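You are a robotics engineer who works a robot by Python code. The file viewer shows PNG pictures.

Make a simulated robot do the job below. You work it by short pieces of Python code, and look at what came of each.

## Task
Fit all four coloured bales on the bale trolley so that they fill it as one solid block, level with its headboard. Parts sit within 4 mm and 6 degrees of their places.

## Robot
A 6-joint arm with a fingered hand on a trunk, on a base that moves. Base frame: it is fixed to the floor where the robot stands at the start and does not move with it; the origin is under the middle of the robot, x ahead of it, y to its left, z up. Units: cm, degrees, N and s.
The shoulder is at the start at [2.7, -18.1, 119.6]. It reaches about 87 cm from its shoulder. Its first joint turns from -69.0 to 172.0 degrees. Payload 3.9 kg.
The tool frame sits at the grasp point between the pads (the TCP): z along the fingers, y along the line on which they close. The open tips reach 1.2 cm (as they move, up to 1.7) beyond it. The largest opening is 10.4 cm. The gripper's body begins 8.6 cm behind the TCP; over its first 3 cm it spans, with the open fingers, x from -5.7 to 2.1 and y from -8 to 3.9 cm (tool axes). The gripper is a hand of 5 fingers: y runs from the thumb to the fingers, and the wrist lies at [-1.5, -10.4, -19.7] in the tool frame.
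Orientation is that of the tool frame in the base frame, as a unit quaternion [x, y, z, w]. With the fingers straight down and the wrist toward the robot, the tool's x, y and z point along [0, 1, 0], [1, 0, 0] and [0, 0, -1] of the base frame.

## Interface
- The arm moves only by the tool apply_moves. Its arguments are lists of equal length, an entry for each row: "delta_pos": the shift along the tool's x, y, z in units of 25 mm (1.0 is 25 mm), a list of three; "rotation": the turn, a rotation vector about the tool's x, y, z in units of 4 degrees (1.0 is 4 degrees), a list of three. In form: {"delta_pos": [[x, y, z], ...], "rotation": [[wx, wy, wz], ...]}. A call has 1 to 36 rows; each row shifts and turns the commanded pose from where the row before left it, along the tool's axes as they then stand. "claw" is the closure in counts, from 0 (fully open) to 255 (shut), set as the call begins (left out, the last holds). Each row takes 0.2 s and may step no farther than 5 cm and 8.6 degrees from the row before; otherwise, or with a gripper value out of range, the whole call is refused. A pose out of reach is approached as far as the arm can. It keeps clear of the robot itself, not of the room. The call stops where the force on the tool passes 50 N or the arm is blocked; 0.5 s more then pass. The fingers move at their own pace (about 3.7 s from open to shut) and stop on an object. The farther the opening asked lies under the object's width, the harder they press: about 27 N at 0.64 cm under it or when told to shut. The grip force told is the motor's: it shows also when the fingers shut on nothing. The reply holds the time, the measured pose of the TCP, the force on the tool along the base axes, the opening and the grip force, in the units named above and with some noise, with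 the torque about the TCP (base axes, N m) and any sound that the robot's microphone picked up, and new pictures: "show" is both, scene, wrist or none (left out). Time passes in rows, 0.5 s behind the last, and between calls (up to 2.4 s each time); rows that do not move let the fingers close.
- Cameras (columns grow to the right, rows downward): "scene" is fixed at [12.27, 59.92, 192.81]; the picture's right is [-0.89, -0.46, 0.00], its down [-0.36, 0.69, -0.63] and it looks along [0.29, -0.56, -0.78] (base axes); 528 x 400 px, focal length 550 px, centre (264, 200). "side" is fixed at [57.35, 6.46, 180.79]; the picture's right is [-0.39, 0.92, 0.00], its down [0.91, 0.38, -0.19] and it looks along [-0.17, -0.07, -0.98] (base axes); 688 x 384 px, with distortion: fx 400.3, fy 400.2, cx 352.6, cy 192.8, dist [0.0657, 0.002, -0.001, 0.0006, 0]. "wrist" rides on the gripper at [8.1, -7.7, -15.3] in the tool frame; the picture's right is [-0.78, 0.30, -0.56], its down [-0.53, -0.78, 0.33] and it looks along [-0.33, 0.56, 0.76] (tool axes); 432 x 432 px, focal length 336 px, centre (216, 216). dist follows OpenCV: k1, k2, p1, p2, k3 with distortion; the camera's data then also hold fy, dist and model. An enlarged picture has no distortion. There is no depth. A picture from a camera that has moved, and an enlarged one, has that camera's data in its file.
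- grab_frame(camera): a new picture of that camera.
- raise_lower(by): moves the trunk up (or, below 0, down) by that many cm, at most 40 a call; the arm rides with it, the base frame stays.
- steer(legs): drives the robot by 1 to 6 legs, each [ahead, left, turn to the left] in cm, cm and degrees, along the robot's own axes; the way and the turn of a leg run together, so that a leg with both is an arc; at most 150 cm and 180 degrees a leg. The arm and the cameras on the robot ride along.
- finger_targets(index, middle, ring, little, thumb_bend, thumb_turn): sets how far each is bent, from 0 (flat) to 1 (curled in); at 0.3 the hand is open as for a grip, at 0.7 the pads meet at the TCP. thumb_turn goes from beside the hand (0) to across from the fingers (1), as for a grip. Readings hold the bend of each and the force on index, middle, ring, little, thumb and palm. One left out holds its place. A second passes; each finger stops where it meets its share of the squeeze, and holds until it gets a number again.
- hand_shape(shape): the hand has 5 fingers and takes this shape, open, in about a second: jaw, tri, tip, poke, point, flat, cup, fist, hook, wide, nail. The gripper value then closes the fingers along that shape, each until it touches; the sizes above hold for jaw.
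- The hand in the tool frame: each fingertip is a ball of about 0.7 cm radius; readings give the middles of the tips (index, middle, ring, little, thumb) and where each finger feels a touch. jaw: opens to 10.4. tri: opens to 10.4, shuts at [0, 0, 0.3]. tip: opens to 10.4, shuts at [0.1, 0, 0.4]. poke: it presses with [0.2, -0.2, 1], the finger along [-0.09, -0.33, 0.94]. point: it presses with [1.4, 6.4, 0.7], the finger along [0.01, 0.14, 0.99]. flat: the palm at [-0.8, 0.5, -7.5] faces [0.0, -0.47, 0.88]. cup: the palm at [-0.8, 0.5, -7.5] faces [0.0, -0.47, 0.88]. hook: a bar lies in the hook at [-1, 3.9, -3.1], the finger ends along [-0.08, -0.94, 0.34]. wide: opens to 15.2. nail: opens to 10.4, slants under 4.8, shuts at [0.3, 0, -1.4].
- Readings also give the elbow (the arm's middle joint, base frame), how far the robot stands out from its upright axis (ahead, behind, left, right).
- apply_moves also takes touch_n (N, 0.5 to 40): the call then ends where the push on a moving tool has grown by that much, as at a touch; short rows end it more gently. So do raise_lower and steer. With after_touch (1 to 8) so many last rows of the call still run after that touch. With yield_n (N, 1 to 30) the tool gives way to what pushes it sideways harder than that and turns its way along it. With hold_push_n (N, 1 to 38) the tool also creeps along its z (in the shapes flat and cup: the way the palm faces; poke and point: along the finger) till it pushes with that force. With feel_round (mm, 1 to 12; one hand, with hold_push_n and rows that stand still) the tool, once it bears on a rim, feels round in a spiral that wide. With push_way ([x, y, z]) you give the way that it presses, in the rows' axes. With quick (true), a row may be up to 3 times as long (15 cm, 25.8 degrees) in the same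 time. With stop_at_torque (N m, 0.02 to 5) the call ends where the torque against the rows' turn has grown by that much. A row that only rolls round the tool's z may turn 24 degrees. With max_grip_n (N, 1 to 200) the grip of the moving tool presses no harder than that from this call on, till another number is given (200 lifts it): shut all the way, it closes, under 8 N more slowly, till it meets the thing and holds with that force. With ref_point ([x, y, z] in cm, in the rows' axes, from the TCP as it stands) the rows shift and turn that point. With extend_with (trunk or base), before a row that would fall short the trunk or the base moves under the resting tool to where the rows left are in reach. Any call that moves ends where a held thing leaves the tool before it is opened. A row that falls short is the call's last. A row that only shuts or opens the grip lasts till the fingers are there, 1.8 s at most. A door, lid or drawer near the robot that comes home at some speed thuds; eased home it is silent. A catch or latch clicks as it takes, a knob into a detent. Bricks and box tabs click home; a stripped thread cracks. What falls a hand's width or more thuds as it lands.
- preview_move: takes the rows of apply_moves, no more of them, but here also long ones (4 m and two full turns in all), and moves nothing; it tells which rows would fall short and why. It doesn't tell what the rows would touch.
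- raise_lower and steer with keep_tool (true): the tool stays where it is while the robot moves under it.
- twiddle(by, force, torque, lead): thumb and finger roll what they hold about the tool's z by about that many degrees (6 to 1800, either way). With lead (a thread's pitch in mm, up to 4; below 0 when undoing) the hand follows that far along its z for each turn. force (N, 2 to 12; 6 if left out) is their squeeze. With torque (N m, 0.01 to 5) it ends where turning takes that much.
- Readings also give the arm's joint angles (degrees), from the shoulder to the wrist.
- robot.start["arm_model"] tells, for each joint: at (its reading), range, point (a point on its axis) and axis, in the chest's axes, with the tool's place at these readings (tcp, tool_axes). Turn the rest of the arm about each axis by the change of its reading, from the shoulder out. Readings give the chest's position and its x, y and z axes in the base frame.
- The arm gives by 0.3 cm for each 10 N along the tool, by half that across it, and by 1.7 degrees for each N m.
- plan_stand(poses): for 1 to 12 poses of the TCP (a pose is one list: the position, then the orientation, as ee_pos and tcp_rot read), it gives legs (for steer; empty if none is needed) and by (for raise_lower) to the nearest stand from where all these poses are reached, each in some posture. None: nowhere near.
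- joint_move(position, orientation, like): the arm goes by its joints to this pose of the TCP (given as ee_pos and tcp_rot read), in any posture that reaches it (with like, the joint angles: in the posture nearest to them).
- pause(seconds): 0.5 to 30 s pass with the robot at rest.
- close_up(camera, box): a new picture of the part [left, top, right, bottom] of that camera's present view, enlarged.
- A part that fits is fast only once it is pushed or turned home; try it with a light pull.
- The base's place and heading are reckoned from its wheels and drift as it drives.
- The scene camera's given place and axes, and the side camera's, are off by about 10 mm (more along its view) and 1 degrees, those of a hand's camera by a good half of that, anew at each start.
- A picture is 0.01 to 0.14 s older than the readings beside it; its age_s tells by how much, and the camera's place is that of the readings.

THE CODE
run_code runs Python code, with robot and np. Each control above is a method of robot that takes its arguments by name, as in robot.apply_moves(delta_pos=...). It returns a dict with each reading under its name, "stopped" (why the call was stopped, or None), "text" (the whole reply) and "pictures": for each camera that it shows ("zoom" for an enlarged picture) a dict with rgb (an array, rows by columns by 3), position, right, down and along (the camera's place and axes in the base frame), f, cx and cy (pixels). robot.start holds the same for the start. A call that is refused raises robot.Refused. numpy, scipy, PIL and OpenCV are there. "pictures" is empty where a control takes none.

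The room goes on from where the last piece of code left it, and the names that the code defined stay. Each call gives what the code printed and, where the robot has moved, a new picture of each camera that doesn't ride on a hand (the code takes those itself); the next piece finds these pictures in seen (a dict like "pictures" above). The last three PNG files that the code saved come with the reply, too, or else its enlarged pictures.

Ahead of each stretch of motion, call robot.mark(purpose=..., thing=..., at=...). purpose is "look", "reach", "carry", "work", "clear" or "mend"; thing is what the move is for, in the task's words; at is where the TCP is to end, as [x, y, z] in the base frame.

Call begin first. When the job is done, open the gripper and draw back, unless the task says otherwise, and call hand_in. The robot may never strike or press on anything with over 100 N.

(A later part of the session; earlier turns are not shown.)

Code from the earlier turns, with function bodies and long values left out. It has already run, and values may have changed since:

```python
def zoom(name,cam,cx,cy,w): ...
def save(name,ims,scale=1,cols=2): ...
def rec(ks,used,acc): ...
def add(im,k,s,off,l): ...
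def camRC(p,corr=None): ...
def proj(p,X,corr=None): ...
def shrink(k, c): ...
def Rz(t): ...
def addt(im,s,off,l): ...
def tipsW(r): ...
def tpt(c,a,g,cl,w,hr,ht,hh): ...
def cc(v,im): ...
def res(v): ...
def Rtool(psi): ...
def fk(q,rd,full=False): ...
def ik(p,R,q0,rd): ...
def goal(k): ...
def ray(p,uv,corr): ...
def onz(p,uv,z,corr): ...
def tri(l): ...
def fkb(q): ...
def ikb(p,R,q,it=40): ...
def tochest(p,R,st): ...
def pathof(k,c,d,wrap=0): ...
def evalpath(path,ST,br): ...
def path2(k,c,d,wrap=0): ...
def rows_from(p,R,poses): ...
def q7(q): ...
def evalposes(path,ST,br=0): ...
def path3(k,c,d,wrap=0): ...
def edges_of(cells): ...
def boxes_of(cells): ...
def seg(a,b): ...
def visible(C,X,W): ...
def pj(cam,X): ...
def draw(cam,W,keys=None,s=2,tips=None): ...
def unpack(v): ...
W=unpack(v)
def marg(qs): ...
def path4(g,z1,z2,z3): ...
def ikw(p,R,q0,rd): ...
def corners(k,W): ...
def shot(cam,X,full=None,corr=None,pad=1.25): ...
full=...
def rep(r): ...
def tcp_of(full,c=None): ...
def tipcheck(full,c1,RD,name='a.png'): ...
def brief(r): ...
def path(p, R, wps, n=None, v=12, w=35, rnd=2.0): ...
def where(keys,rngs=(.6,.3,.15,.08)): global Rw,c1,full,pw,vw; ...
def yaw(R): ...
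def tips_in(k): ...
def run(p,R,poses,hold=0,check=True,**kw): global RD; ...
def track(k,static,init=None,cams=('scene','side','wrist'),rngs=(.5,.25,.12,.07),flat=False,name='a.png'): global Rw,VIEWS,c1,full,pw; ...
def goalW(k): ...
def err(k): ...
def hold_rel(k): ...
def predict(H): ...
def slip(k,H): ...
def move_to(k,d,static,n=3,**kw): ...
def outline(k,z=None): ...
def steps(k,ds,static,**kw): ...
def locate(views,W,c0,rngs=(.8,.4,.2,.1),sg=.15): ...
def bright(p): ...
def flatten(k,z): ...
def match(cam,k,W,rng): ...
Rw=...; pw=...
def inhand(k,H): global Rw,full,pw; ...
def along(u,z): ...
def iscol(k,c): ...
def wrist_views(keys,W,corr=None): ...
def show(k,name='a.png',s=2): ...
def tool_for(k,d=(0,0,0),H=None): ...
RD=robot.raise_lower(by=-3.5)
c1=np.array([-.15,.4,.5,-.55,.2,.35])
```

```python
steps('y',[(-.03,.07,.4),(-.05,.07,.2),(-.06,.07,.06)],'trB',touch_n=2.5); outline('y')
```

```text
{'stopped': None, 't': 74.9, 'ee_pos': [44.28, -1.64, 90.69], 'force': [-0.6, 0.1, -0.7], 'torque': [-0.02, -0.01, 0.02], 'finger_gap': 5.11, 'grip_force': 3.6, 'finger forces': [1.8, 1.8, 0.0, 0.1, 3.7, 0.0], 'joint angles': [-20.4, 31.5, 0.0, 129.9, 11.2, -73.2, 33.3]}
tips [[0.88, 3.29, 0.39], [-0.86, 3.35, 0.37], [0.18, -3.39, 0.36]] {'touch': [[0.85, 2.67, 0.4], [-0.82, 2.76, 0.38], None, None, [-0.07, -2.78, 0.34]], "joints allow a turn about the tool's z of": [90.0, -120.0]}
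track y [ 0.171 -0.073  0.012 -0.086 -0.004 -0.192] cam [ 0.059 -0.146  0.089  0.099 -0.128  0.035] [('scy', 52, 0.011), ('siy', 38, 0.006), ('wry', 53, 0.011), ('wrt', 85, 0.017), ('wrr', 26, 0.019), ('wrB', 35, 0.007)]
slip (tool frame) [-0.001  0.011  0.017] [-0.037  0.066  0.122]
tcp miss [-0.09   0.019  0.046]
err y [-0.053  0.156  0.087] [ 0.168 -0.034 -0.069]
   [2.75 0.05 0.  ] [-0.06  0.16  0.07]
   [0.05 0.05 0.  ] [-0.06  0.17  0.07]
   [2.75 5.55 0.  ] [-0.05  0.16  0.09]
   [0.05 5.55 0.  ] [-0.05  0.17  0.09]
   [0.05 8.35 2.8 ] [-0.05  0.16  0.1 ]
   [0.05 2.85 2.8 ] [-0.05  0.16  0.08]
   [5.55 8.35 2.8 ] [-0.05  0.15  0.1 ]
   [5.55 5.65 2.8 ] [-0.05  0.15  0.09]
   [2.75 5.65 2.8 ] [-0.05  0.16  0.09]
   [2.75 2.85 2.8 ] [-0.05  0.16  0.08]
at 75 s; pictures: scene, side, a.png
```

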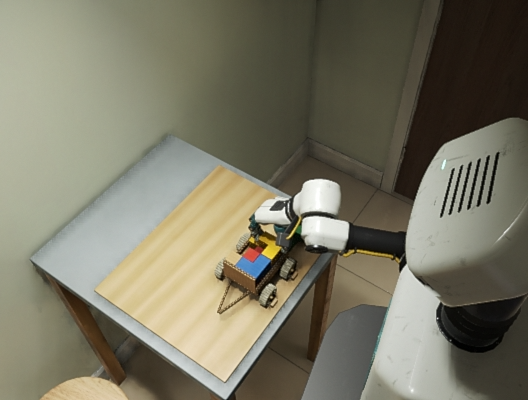

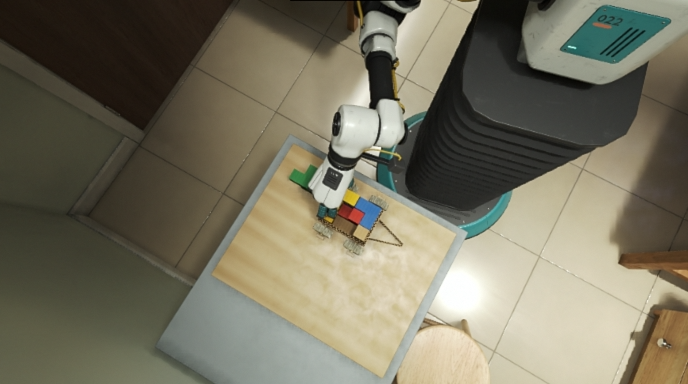

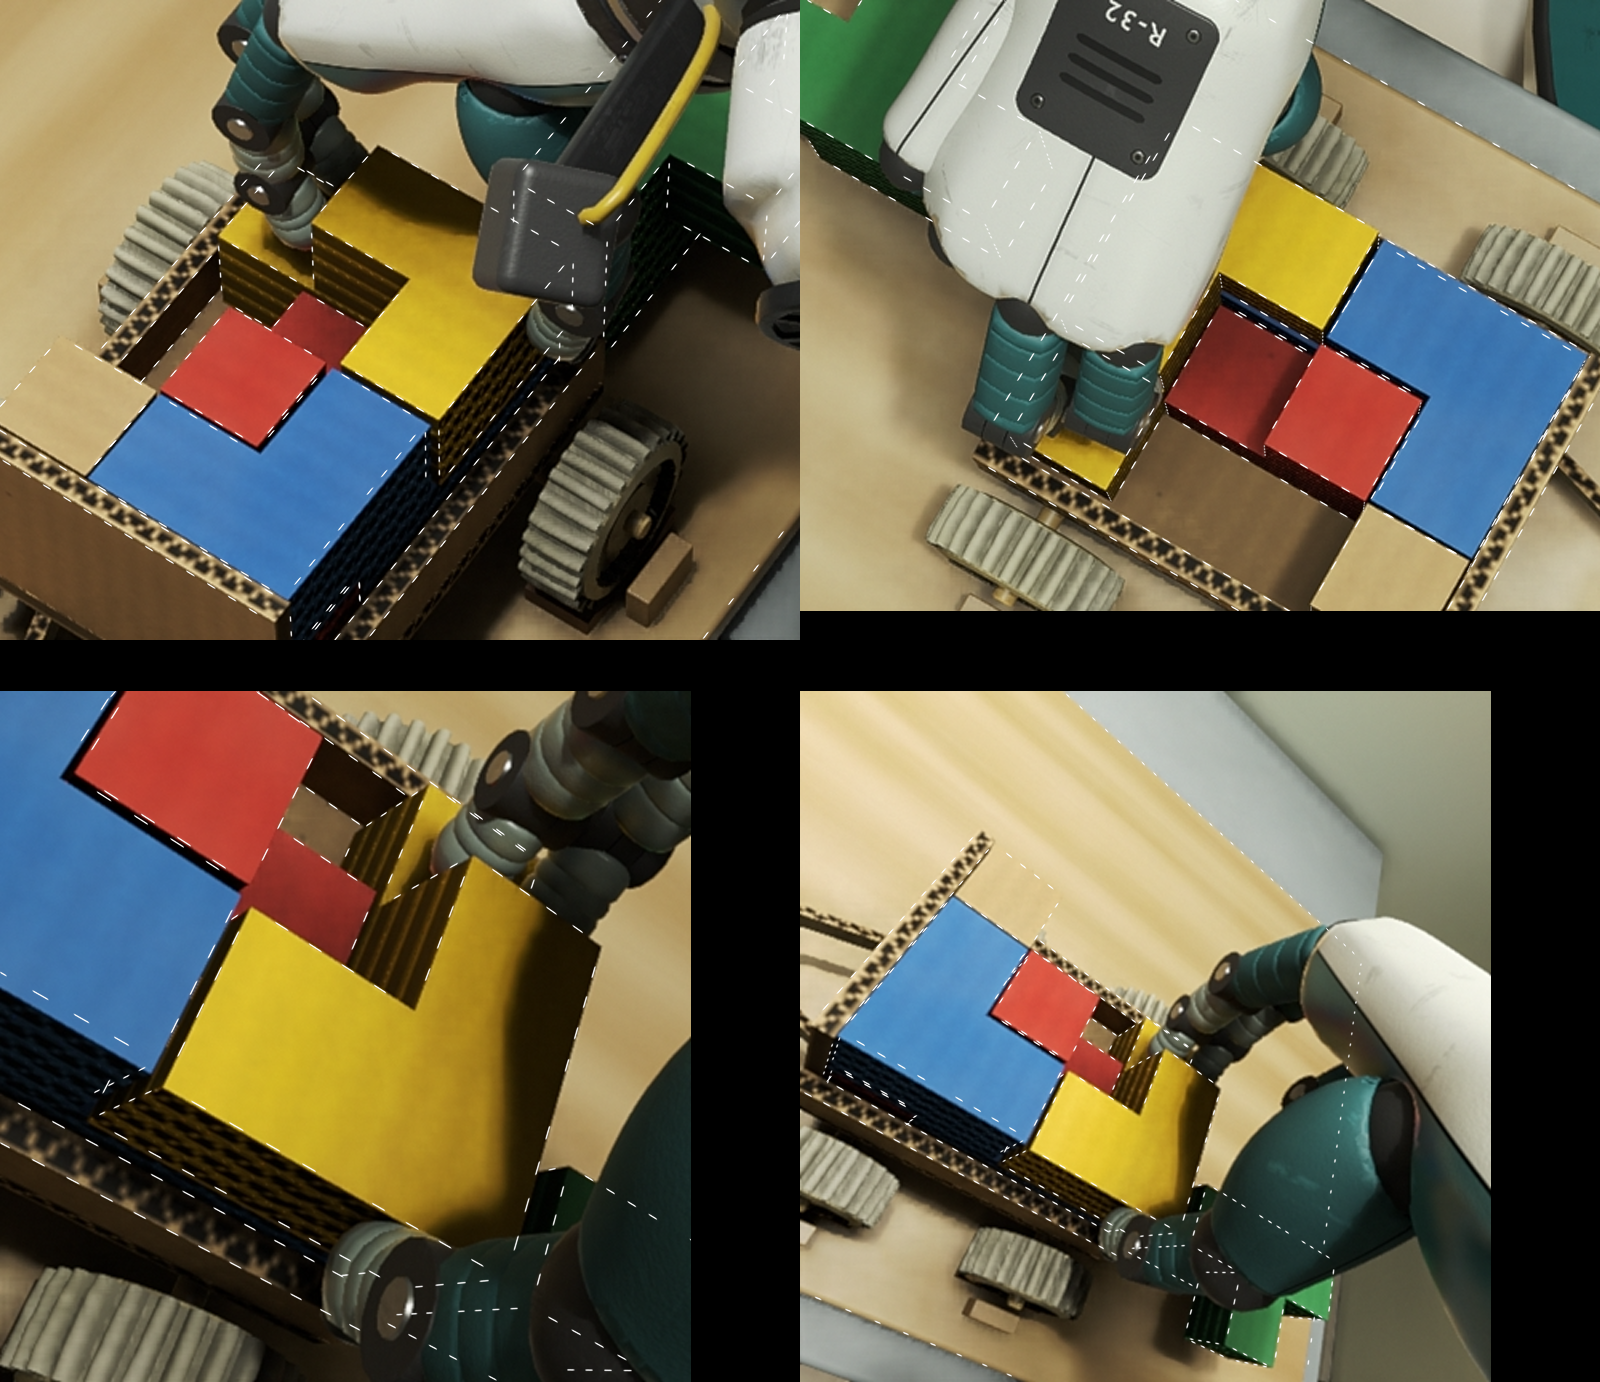

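```python
print(RD['robot x, y, heading'],RD['chest position'],RD['chest axes'])
off=np.array([.1,-.45,0]); out=[]
o,Ro=W['g']; gR=Rtool(yaw(Ro)-90); gp=o+Ro@[4.4,2.8,5.35]+gR[:,1]*.05
og,Rg=goalW('g'); pp=og+Rg@[4.4,2.8,5.35]
for dx in range(-14,-1,2):
    for dy in range(-8,5,2):
        rd=dict(RD); rd['chest position']=np.array(RD['chest position'])+[dx,dy,0]; ms=[]
        for p in [gp,np.r_[gp[:2],95],pp+[3,-9,4.5],pp+[0,0,6.5],pp+[0,0,1]]:
            q,e=ikw(p-off,gR,[0,30,110,0,-70,10],rd); ms.append(round(marg(q)) if e<.1 else -99)
        out.append((min(ms),dx,dy,ms))
for x in out:
    if x[0]>7: print(x)
```

```text
[7.12, 28.26, 5.2] [3.96, 27.37, 131.43] [[0.9957, 0.0929, -0.0047], [-0.0929, 0.9957, 0.0029], [0.005, -0.0025, 1.0]]
(10, -14, -6, [21, 18, 23, 12, 10])
(14, -14, -4, [19, 17, 21, 16, 14])
(15, -14, -2, [18, 15, 20, 19, 17])
(14, -14, 0, [17, 14, 19, 23, 21])
(12, -14, 2, [16, 12, 18, 22, 23])
(11, -14, 4, [15, 11, 18, 21, 22])
(9, -12, -6, [20, 17, 22, 11, 9])
(13, -12, -4, [19, 16, 21, 15, 13])
(14, -12, -2, [17, 14, 20, 19, 17])
(12, -12, 0, [16, 12, 19, 23, 20])
(10, -12, 2, [15, 10, 18, 22, 23])
(8, -12, 4, [14, 8, 17, 20, 21])
(8, -10, -6, [19, 16, 22, 9, 8])
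(12, -10, -4, [18, 14, 20, 14, 12])
(12, -10, -2, [17, 12, 19, 18, 16])
(9, -10, 0, [15, 9, 18, 23, 20])
(11, -8, -4, [17, 12, 20, 13, 11])
(9, -8, -2, [16, 9, 18, 18, 15])
(9, -6, -4, [16, 9, 19, 12, 10])
at 75 s; pictures: none, as the robot has not moved
```

```python
up=np.r_[pw[:2],93.6]
robot.mark(purpose='clear',thing='yellow bale',at=up.tolist())
run(pw,Rw,[(pw,Rw)]*2+path(pw,Rw,[(up,Rw)],n=3),claw=68)
robot.mark(purpose='reach',thing='green bale',at=gp.tolist())
RD=robot.steer(legs=[[-9.3,-3.2,0]]); brief(RD); print(RD['robot x, y, heading'])
where('gtB',rngs=(1,.6,.3,.15,.08))
save('c.png',[draw(camRC(full,c1)+(bright(full),),W,s=2)])
for k in 'yrb':
    track(k,'tB',rngs=(.3,.15,.07)); err(k); flatten(k,W['t'][0][2]+.05)
```

```text
{'stopped': None, 't': 77.0, 'ee_pos': [44.14, -1.69, 93.72], 'force': [-0.7, 0.0, 0.1], 'torque': [0.0, -0.02, 0.02], 'finger_gap': 7.95, 'grip_force': 0.1, 'finger forces': [0.1, 0.0, 0.0, 0.0, 0.1, 0.1], 'joint angles': [-20.8, 38.0, 0.0, 134.4, 14.4, -76.3, 38.8]}
tips [[0.89, 4.48, 0.4], [-0.76, 4.59, 0.47], [0.06, -4.65, 0.27]] {"joints allow a turn about the tool's z of": [80.0, -20.0]}
{'stopped': None, 't': 79.0, 'ee_pos': [35.17, -5.83, 93.73], 'force': [0.9, 0.0, 0.6], 'torque': [-0.04, 0.0, 0.02], 'finger_gap': 7.95, 'grip_force': 0.1, 'finger forces': [0.0, 0.1, 0.0, 0.0, 0.0, 0.0], 'joint angles': [-20.8, 38.0, 0.0, 134.4, 14.4, -76.3, 38.8]}
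tips [[0.89, 4.48, 0.4], [-0.76, 4.59, 0.47], [0.06, -4.65, 0.27]] {}
[-2.07, 23.53, 5.3]
locate [-0.277  0.419  0.437 -0.71   0.05   0.361] 224 0.011327731092942188
tcp [35.235 -6.165 93.714] off [ 0.06  -0.373  0.031] [ 0.06  -0.233  0.058]
track y [ 0.026 -0.003 -0.037 -0.297 -0.351 -0.272] cam [-0.014 -0.021  0.008  0.019 -0.036  0.051] [('scy', 66, 0.009), ('siy', 64, 0.009), ('wry', 60, 0.011), ('wrt', 90, 0.011), ('wrB', 57, 0.036)]
err y [-0.052  0.129  0.05 ] [-0.219  0.215 -0.341]
track r [-0.013 -0.011 -0.015 -0.507 -0.05   0.306] cam [-0.028 -0.05  -0.005  0.062 -0.093  0.157] [('scr', 24, 0.009), ('sir', 40, 0.007), ('wrr', 28, 0.01), ('wrt', 89, 0.018), ('wrB', 57, 0.019)]
err r [-0.034 -0.052  0.035] [-0.114  0.497  0.392]
track b [-0.073  0.009  0.006 -0.181 -1.332  0.038] cam [-0.007 -0.013 -0.001  0.022 -0.008  0.003] [('scb', 42, 0.022), ('sib', 40, 0.024), ('wrb', 48, 0.018), ('wrt', 93, 0.016), ('wrB', 57, 0.02)]
err b [ 0.046 -0.017  0.058] [-1.344  0.009  0.114]
at 79 s; pictures: scene, side, c.png, a.png
```

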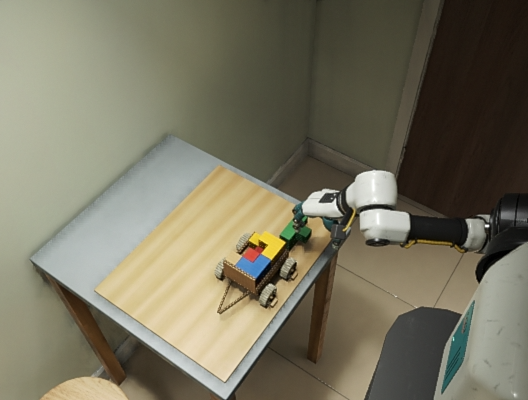

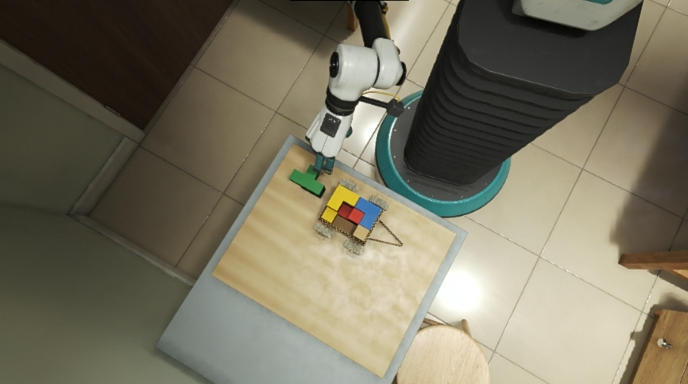

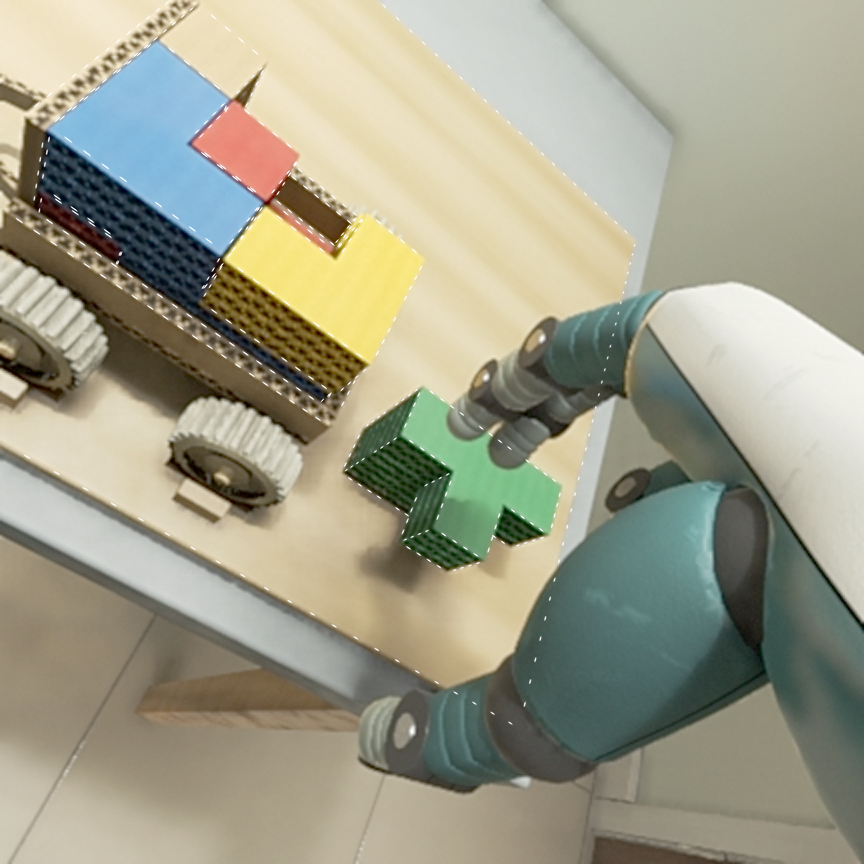

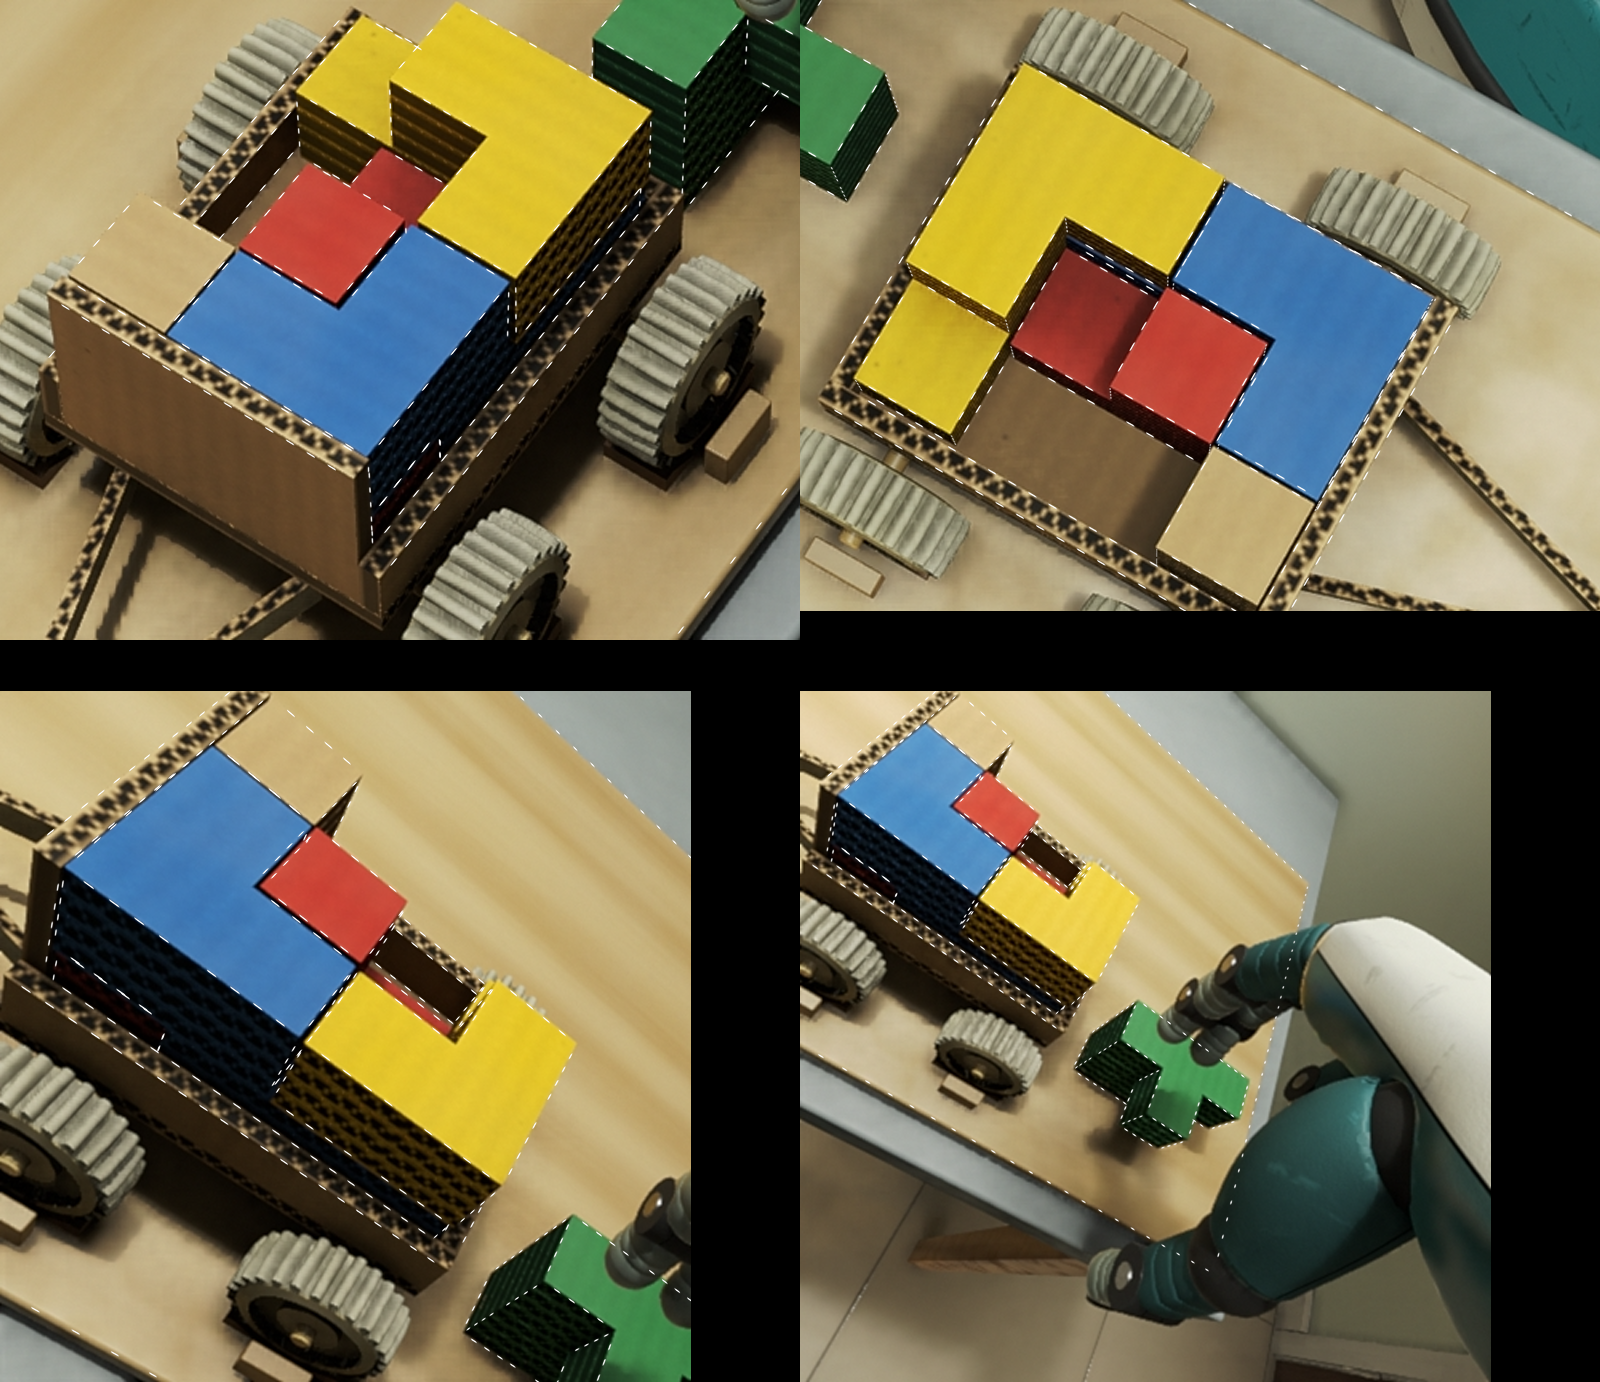

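```python
_iscol2=iscol
def iscol(k,c):
    if k=='g':
        r,g,b=[c[...,i]+1. for i in range(3)]; return (g>1.3*r)&(g>1.45*b)
    return _iscol2(k,c)
ob,Rb=goalW('b'); track('b','tyg',(ob+W['t'][1]@[.04,.07,.05],Rb),rngs=(.1,.07),name='b.png'); err('b'); flatten('b',W['t'][0][2]+.05)
o,Ro=W['g']; gR=Rtool(yaw(Ro)-90); gp=o+Ro@[4.45,2.8,5.35]+gR[:,1]*.05
run(pw,Rw,path(pw,Rw,[(gp+[0,0,4],gR),(gp+[0,0,.15],gR)],v=10),claw=85)
where('gtyB',rngs=(.4,.2,.1,.07)); print(tips_in('g'),pw-gp)
tipcheck(full,c1,RD)
```

```text
track b [-0.023  0.018 -0.019  0.811  0.555 -0.257] cam [ 0.121  0.02   0.004  0.025  0.289 -0.148] [('scb', 52, 0.016), ('sib', 44, 0.012), ('wrb', 58, 0.022), ('wrt', 79, 0.006), ('wry', 57, 0.012), ('wrg', 75, 0.009)]
err b [0.054 0.095 0.029] [ 0.654 -0.733 -0.257]
{'stopped': None, 't': 81.6, 'ee_pos': [41.41, -10.15, 86.75], 'force': [0.0, 0.1, -0.4], 'torque': [-0.02, -0.02, -0.02], 'finger_gap': 6.87, 'grip_force': 0.1, 'finger forces': [0.0, 0.0, 0.0, 0.1, 0.0, 0.0], 'joint angles': [-10.8, 32.0, 0.0, 112.4, 15.8, -64.5, 26.7]}
tips [[0.81, 4.04, 0.36], [-0.83, 4.1, 0.44], [0.0, -4.28, 0.27]] {"joints allow a turn about the tool's z of": [110.0, -120.0]}
locate [-0.358  0.346  0.418 -0.631 -0.069  0.449] 187 0.011325682548372313
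tcp [ 41.611 -10.51   86.832] off [ 0.08  -0.31   0.048] [-0.101 -0.187  0.044]
[[ 5.267 -1.297  5.112]
 [ 3.627 -1.358  5.03 ]
 [ 4.452  7.023  5.184]] [0.007 0.004 0.113]
at 82 s; pictures: scene, side, b.png, a.png
```

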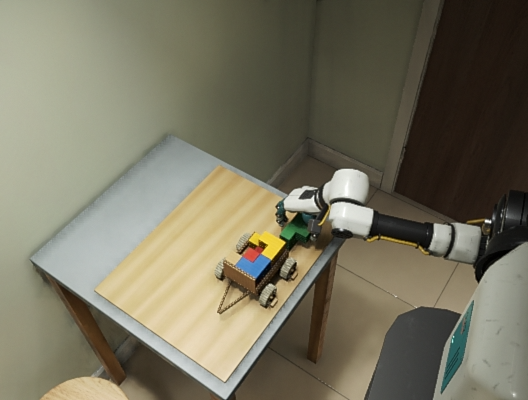

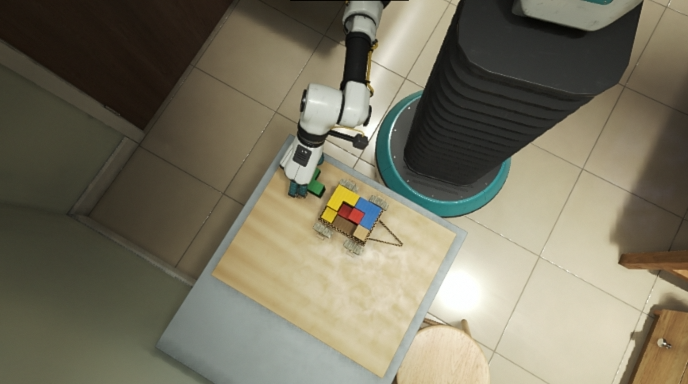

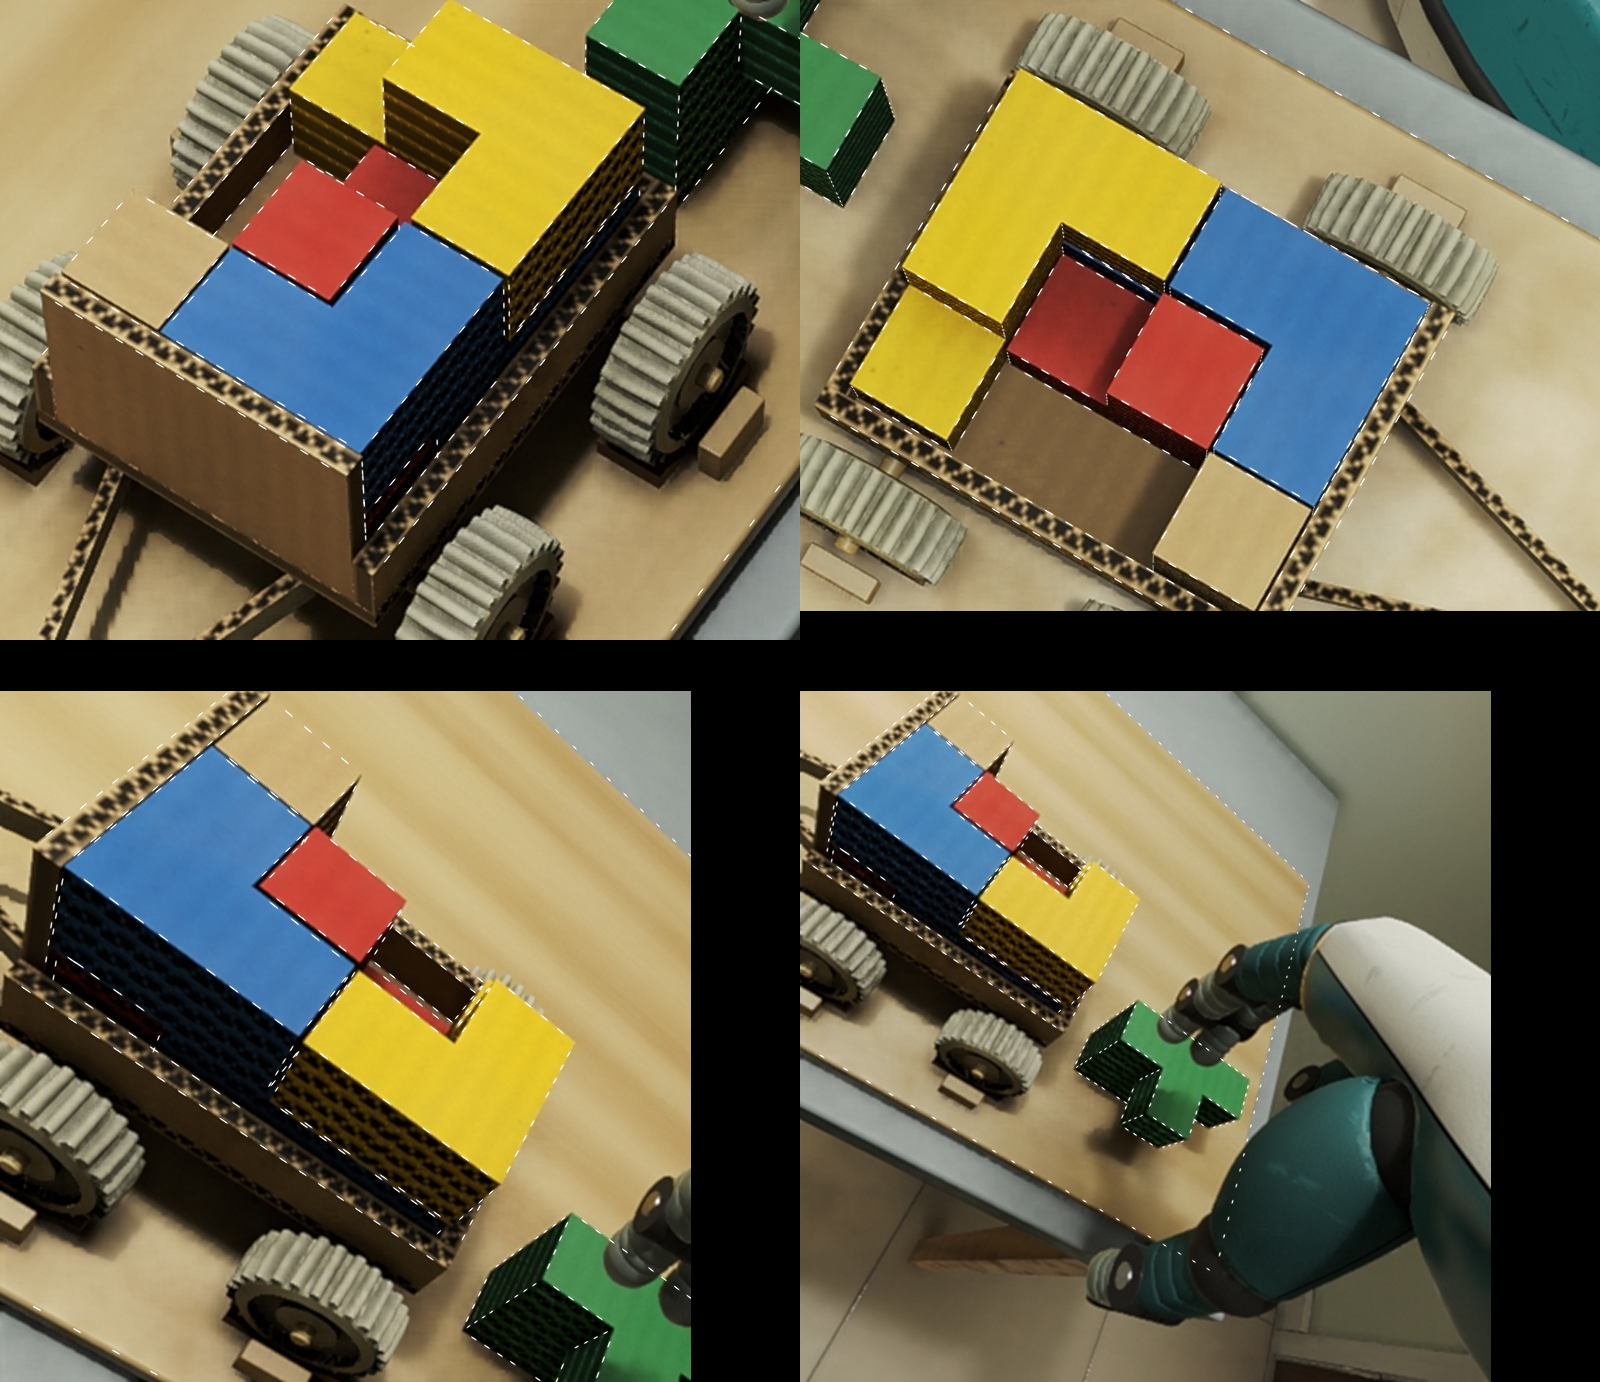

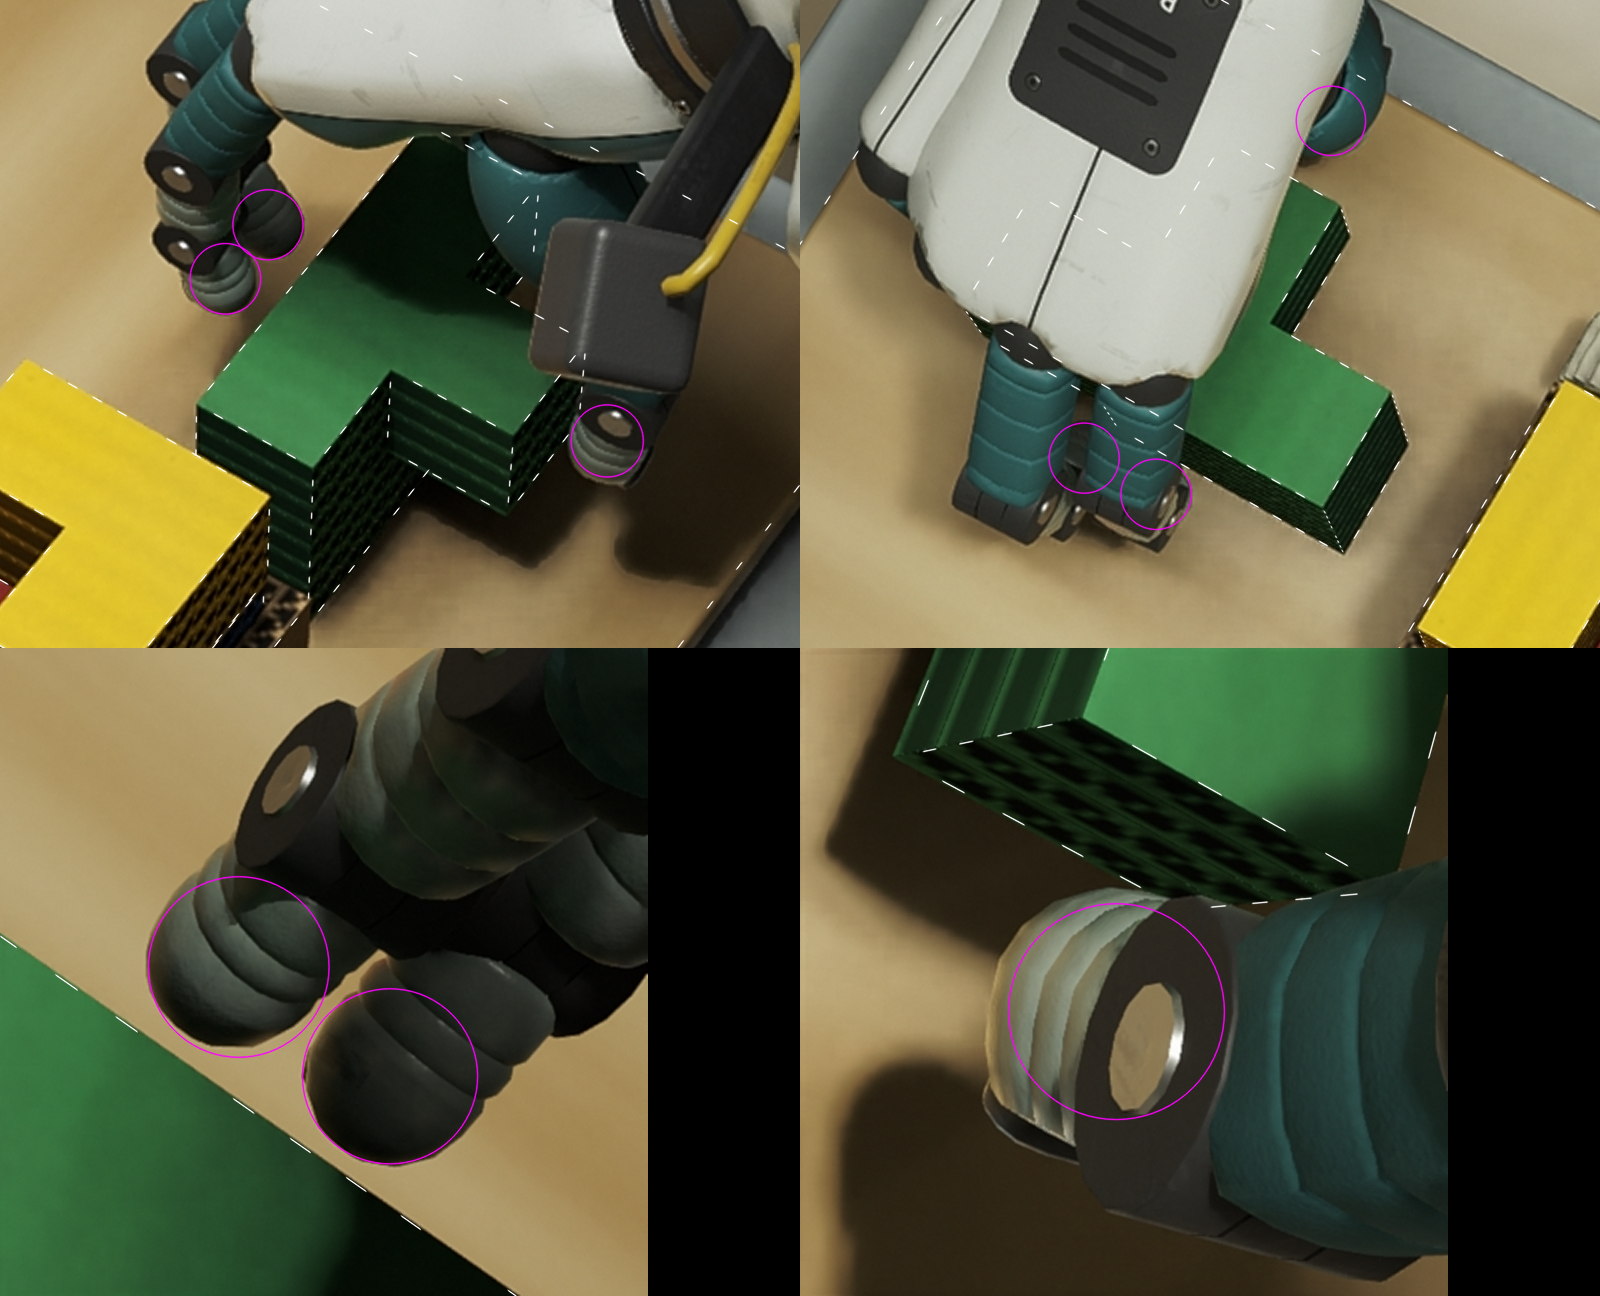

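```python
run(pw,Rw,path(pw,Rw,[(pw-[0,0,.15],Rw)],n=2),hold=5,claw=132,max_grip_n=5)
track('g','tyB',rngs=(.3,.15,.07)); print(tips_in('g')); H=hold_rel('g')
```

```text
{'stopped': None, 't': 84.2, 'ee_pos': [41.39, -10.29, 86.82], 'force': [0.0, 0.1, 0.3], 'torque': [0.0, 0.02, 0.02], 'finger_gap': 5.1, 'grip_force': 3.8, 'finger forces': [1.7, 1.4, 0.0, 0.0, 2.9, 0.1], 'joint angles': [-10.9, 32.3, 0.0, 112.4, 15.9, -64.2, 26.8]}
tips [[0.97, 3.18, 0.45], [-0.72, 3.19, 0.44], [-0.02, -3.56, 0.3]] {'mean force': [0.08, -0.24, 0.68], 'touch': [[0.89, 2.7, 0.39], [-0.83, 2.73, 0.38], None, None, [-0.02, -2.76, 0.32]], "joints allow a turn about the tool's z of": [110.0, -120.0]}
track g [-0.085 -0.047  0.022 -0.325 -1.295  0.127] cam [ 0.016 -0.078  0.06  -0.037  0.038 -0.089] [('scg', 36, 0.005), ('sig', 29, 0.004), ('wrg', 53, 0.007), ('wrt', 40, 0.013), ('wry', 39, 0.012), ('wrB', 45, 0.013)]
[[ 5.365 -0.542  4.906]
 [ 3.675 -0.55   4.91 ]
 [ 4.385  6.195  5.189]]
at 84 s; pictures: scene, side, a.png
```

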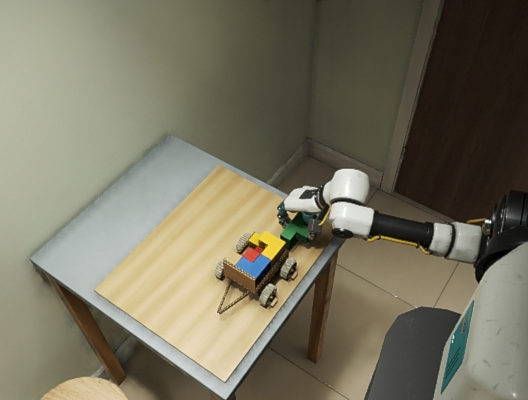

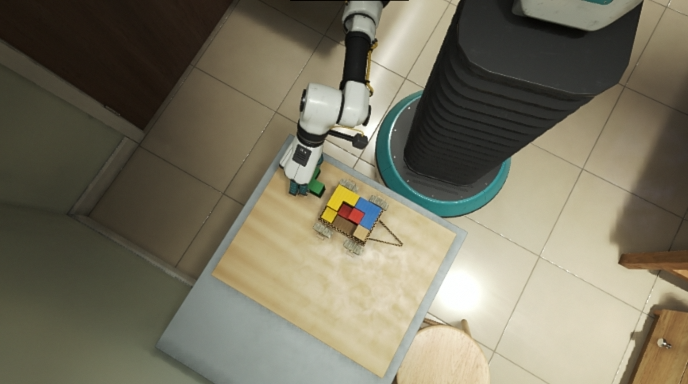

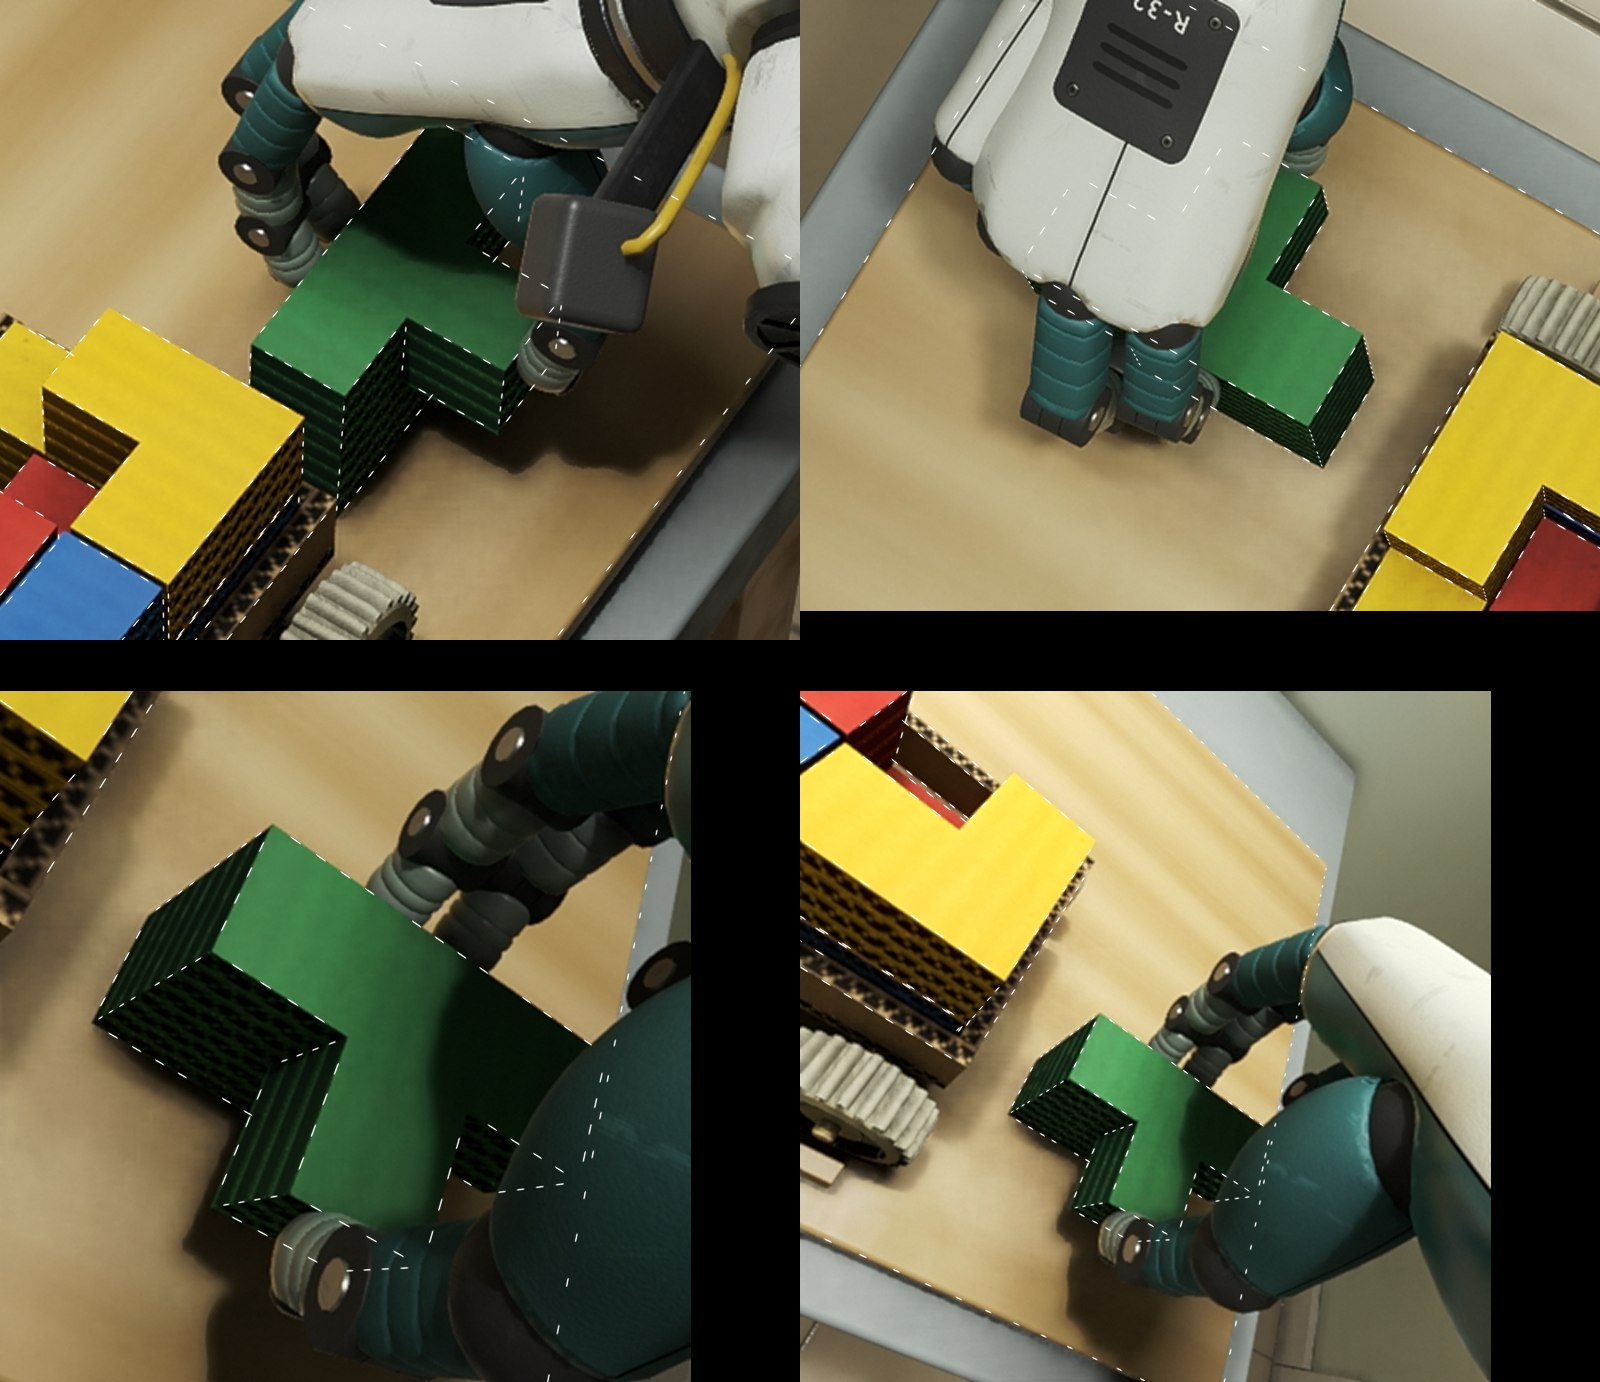

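```python
def touch_in(k): return np.array([(np.array(t)@Rw.T+pw-W[k][0])@W[k][1] for t in RD['touch'] if t is not None])
print(touch_in('g'))
robot.mark(purpose='carry',thing='green bale',at=tool_for('g',(0,0,1.2))[0].tolist())
run(pw,Rw,path(pw,Rw,[(pw+[0,0,1.6],Rw)],n=4))
track('g','tyB',predict(H),rngs=(.3,.15,.07)); print(tips_in('g')); print(touch_in('g')); slip('g',H)
```

```text
[[ 5.286 -0.063  4.975]
 [ 3.566 -0.091  4.978]
 [ 4.384  5.396  5.153]]
{'stopped': None, 't': 85.5, 'ee_pos': [41.38, -10.27, 88.28], 'force': [-0.3, -0.5, -0.6], 'torque': [0.0, 0.02, 0.0], 'finger_gap': 5.13, 'grip_force': 4.9, 'finger forces': [1.6, 1.4, 0.0, 0.0, 3.0, 0.0], 'joint angles': [-11.1, 34.2, 0.0, 114.9, 17.0, -66.3, 28.4]}
tips [[0.79, 3.24, 0.36], [-0.9, 3.1, 0.37], [0.13, -3.58, 0.31]] {'touch': [[0.72, 2.73, 0.44], [-0.92, 2.67, 0.35], None, None, [0.07, -2.78, 0.25]], "joints allow a turn about the tool's z of": [100.0, -120.0]}
track g [-0.071 -0.135  0.006 -1.713  0.513 -1.197] cam [ 0.041  0.035 -0.032  0.085 -0.033 -0.074] [('scg', 36, 0.003), ('sig', 29, 0.004), ('wrg', 53, 0.006), ('wrt', 42, 0.008), ('wry', 39, 0.018), ('wrB', 43, 0.013)]
[[ 5.253 -0.586  5.048]
 [ 3.562 -0.474  4.981]
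 [ 4.474  6.221  5.178]]
[[ 5.177 -0.076  4.973]
 [ 3.534 -0.045  5.007]
 [ 4.426  5.419  5.224]]
slip (tool frame) [0.002 0.005 0.012] [ 0.278 -1.755  1.079]
at 86 s; pictures: scene, side, a.png
```

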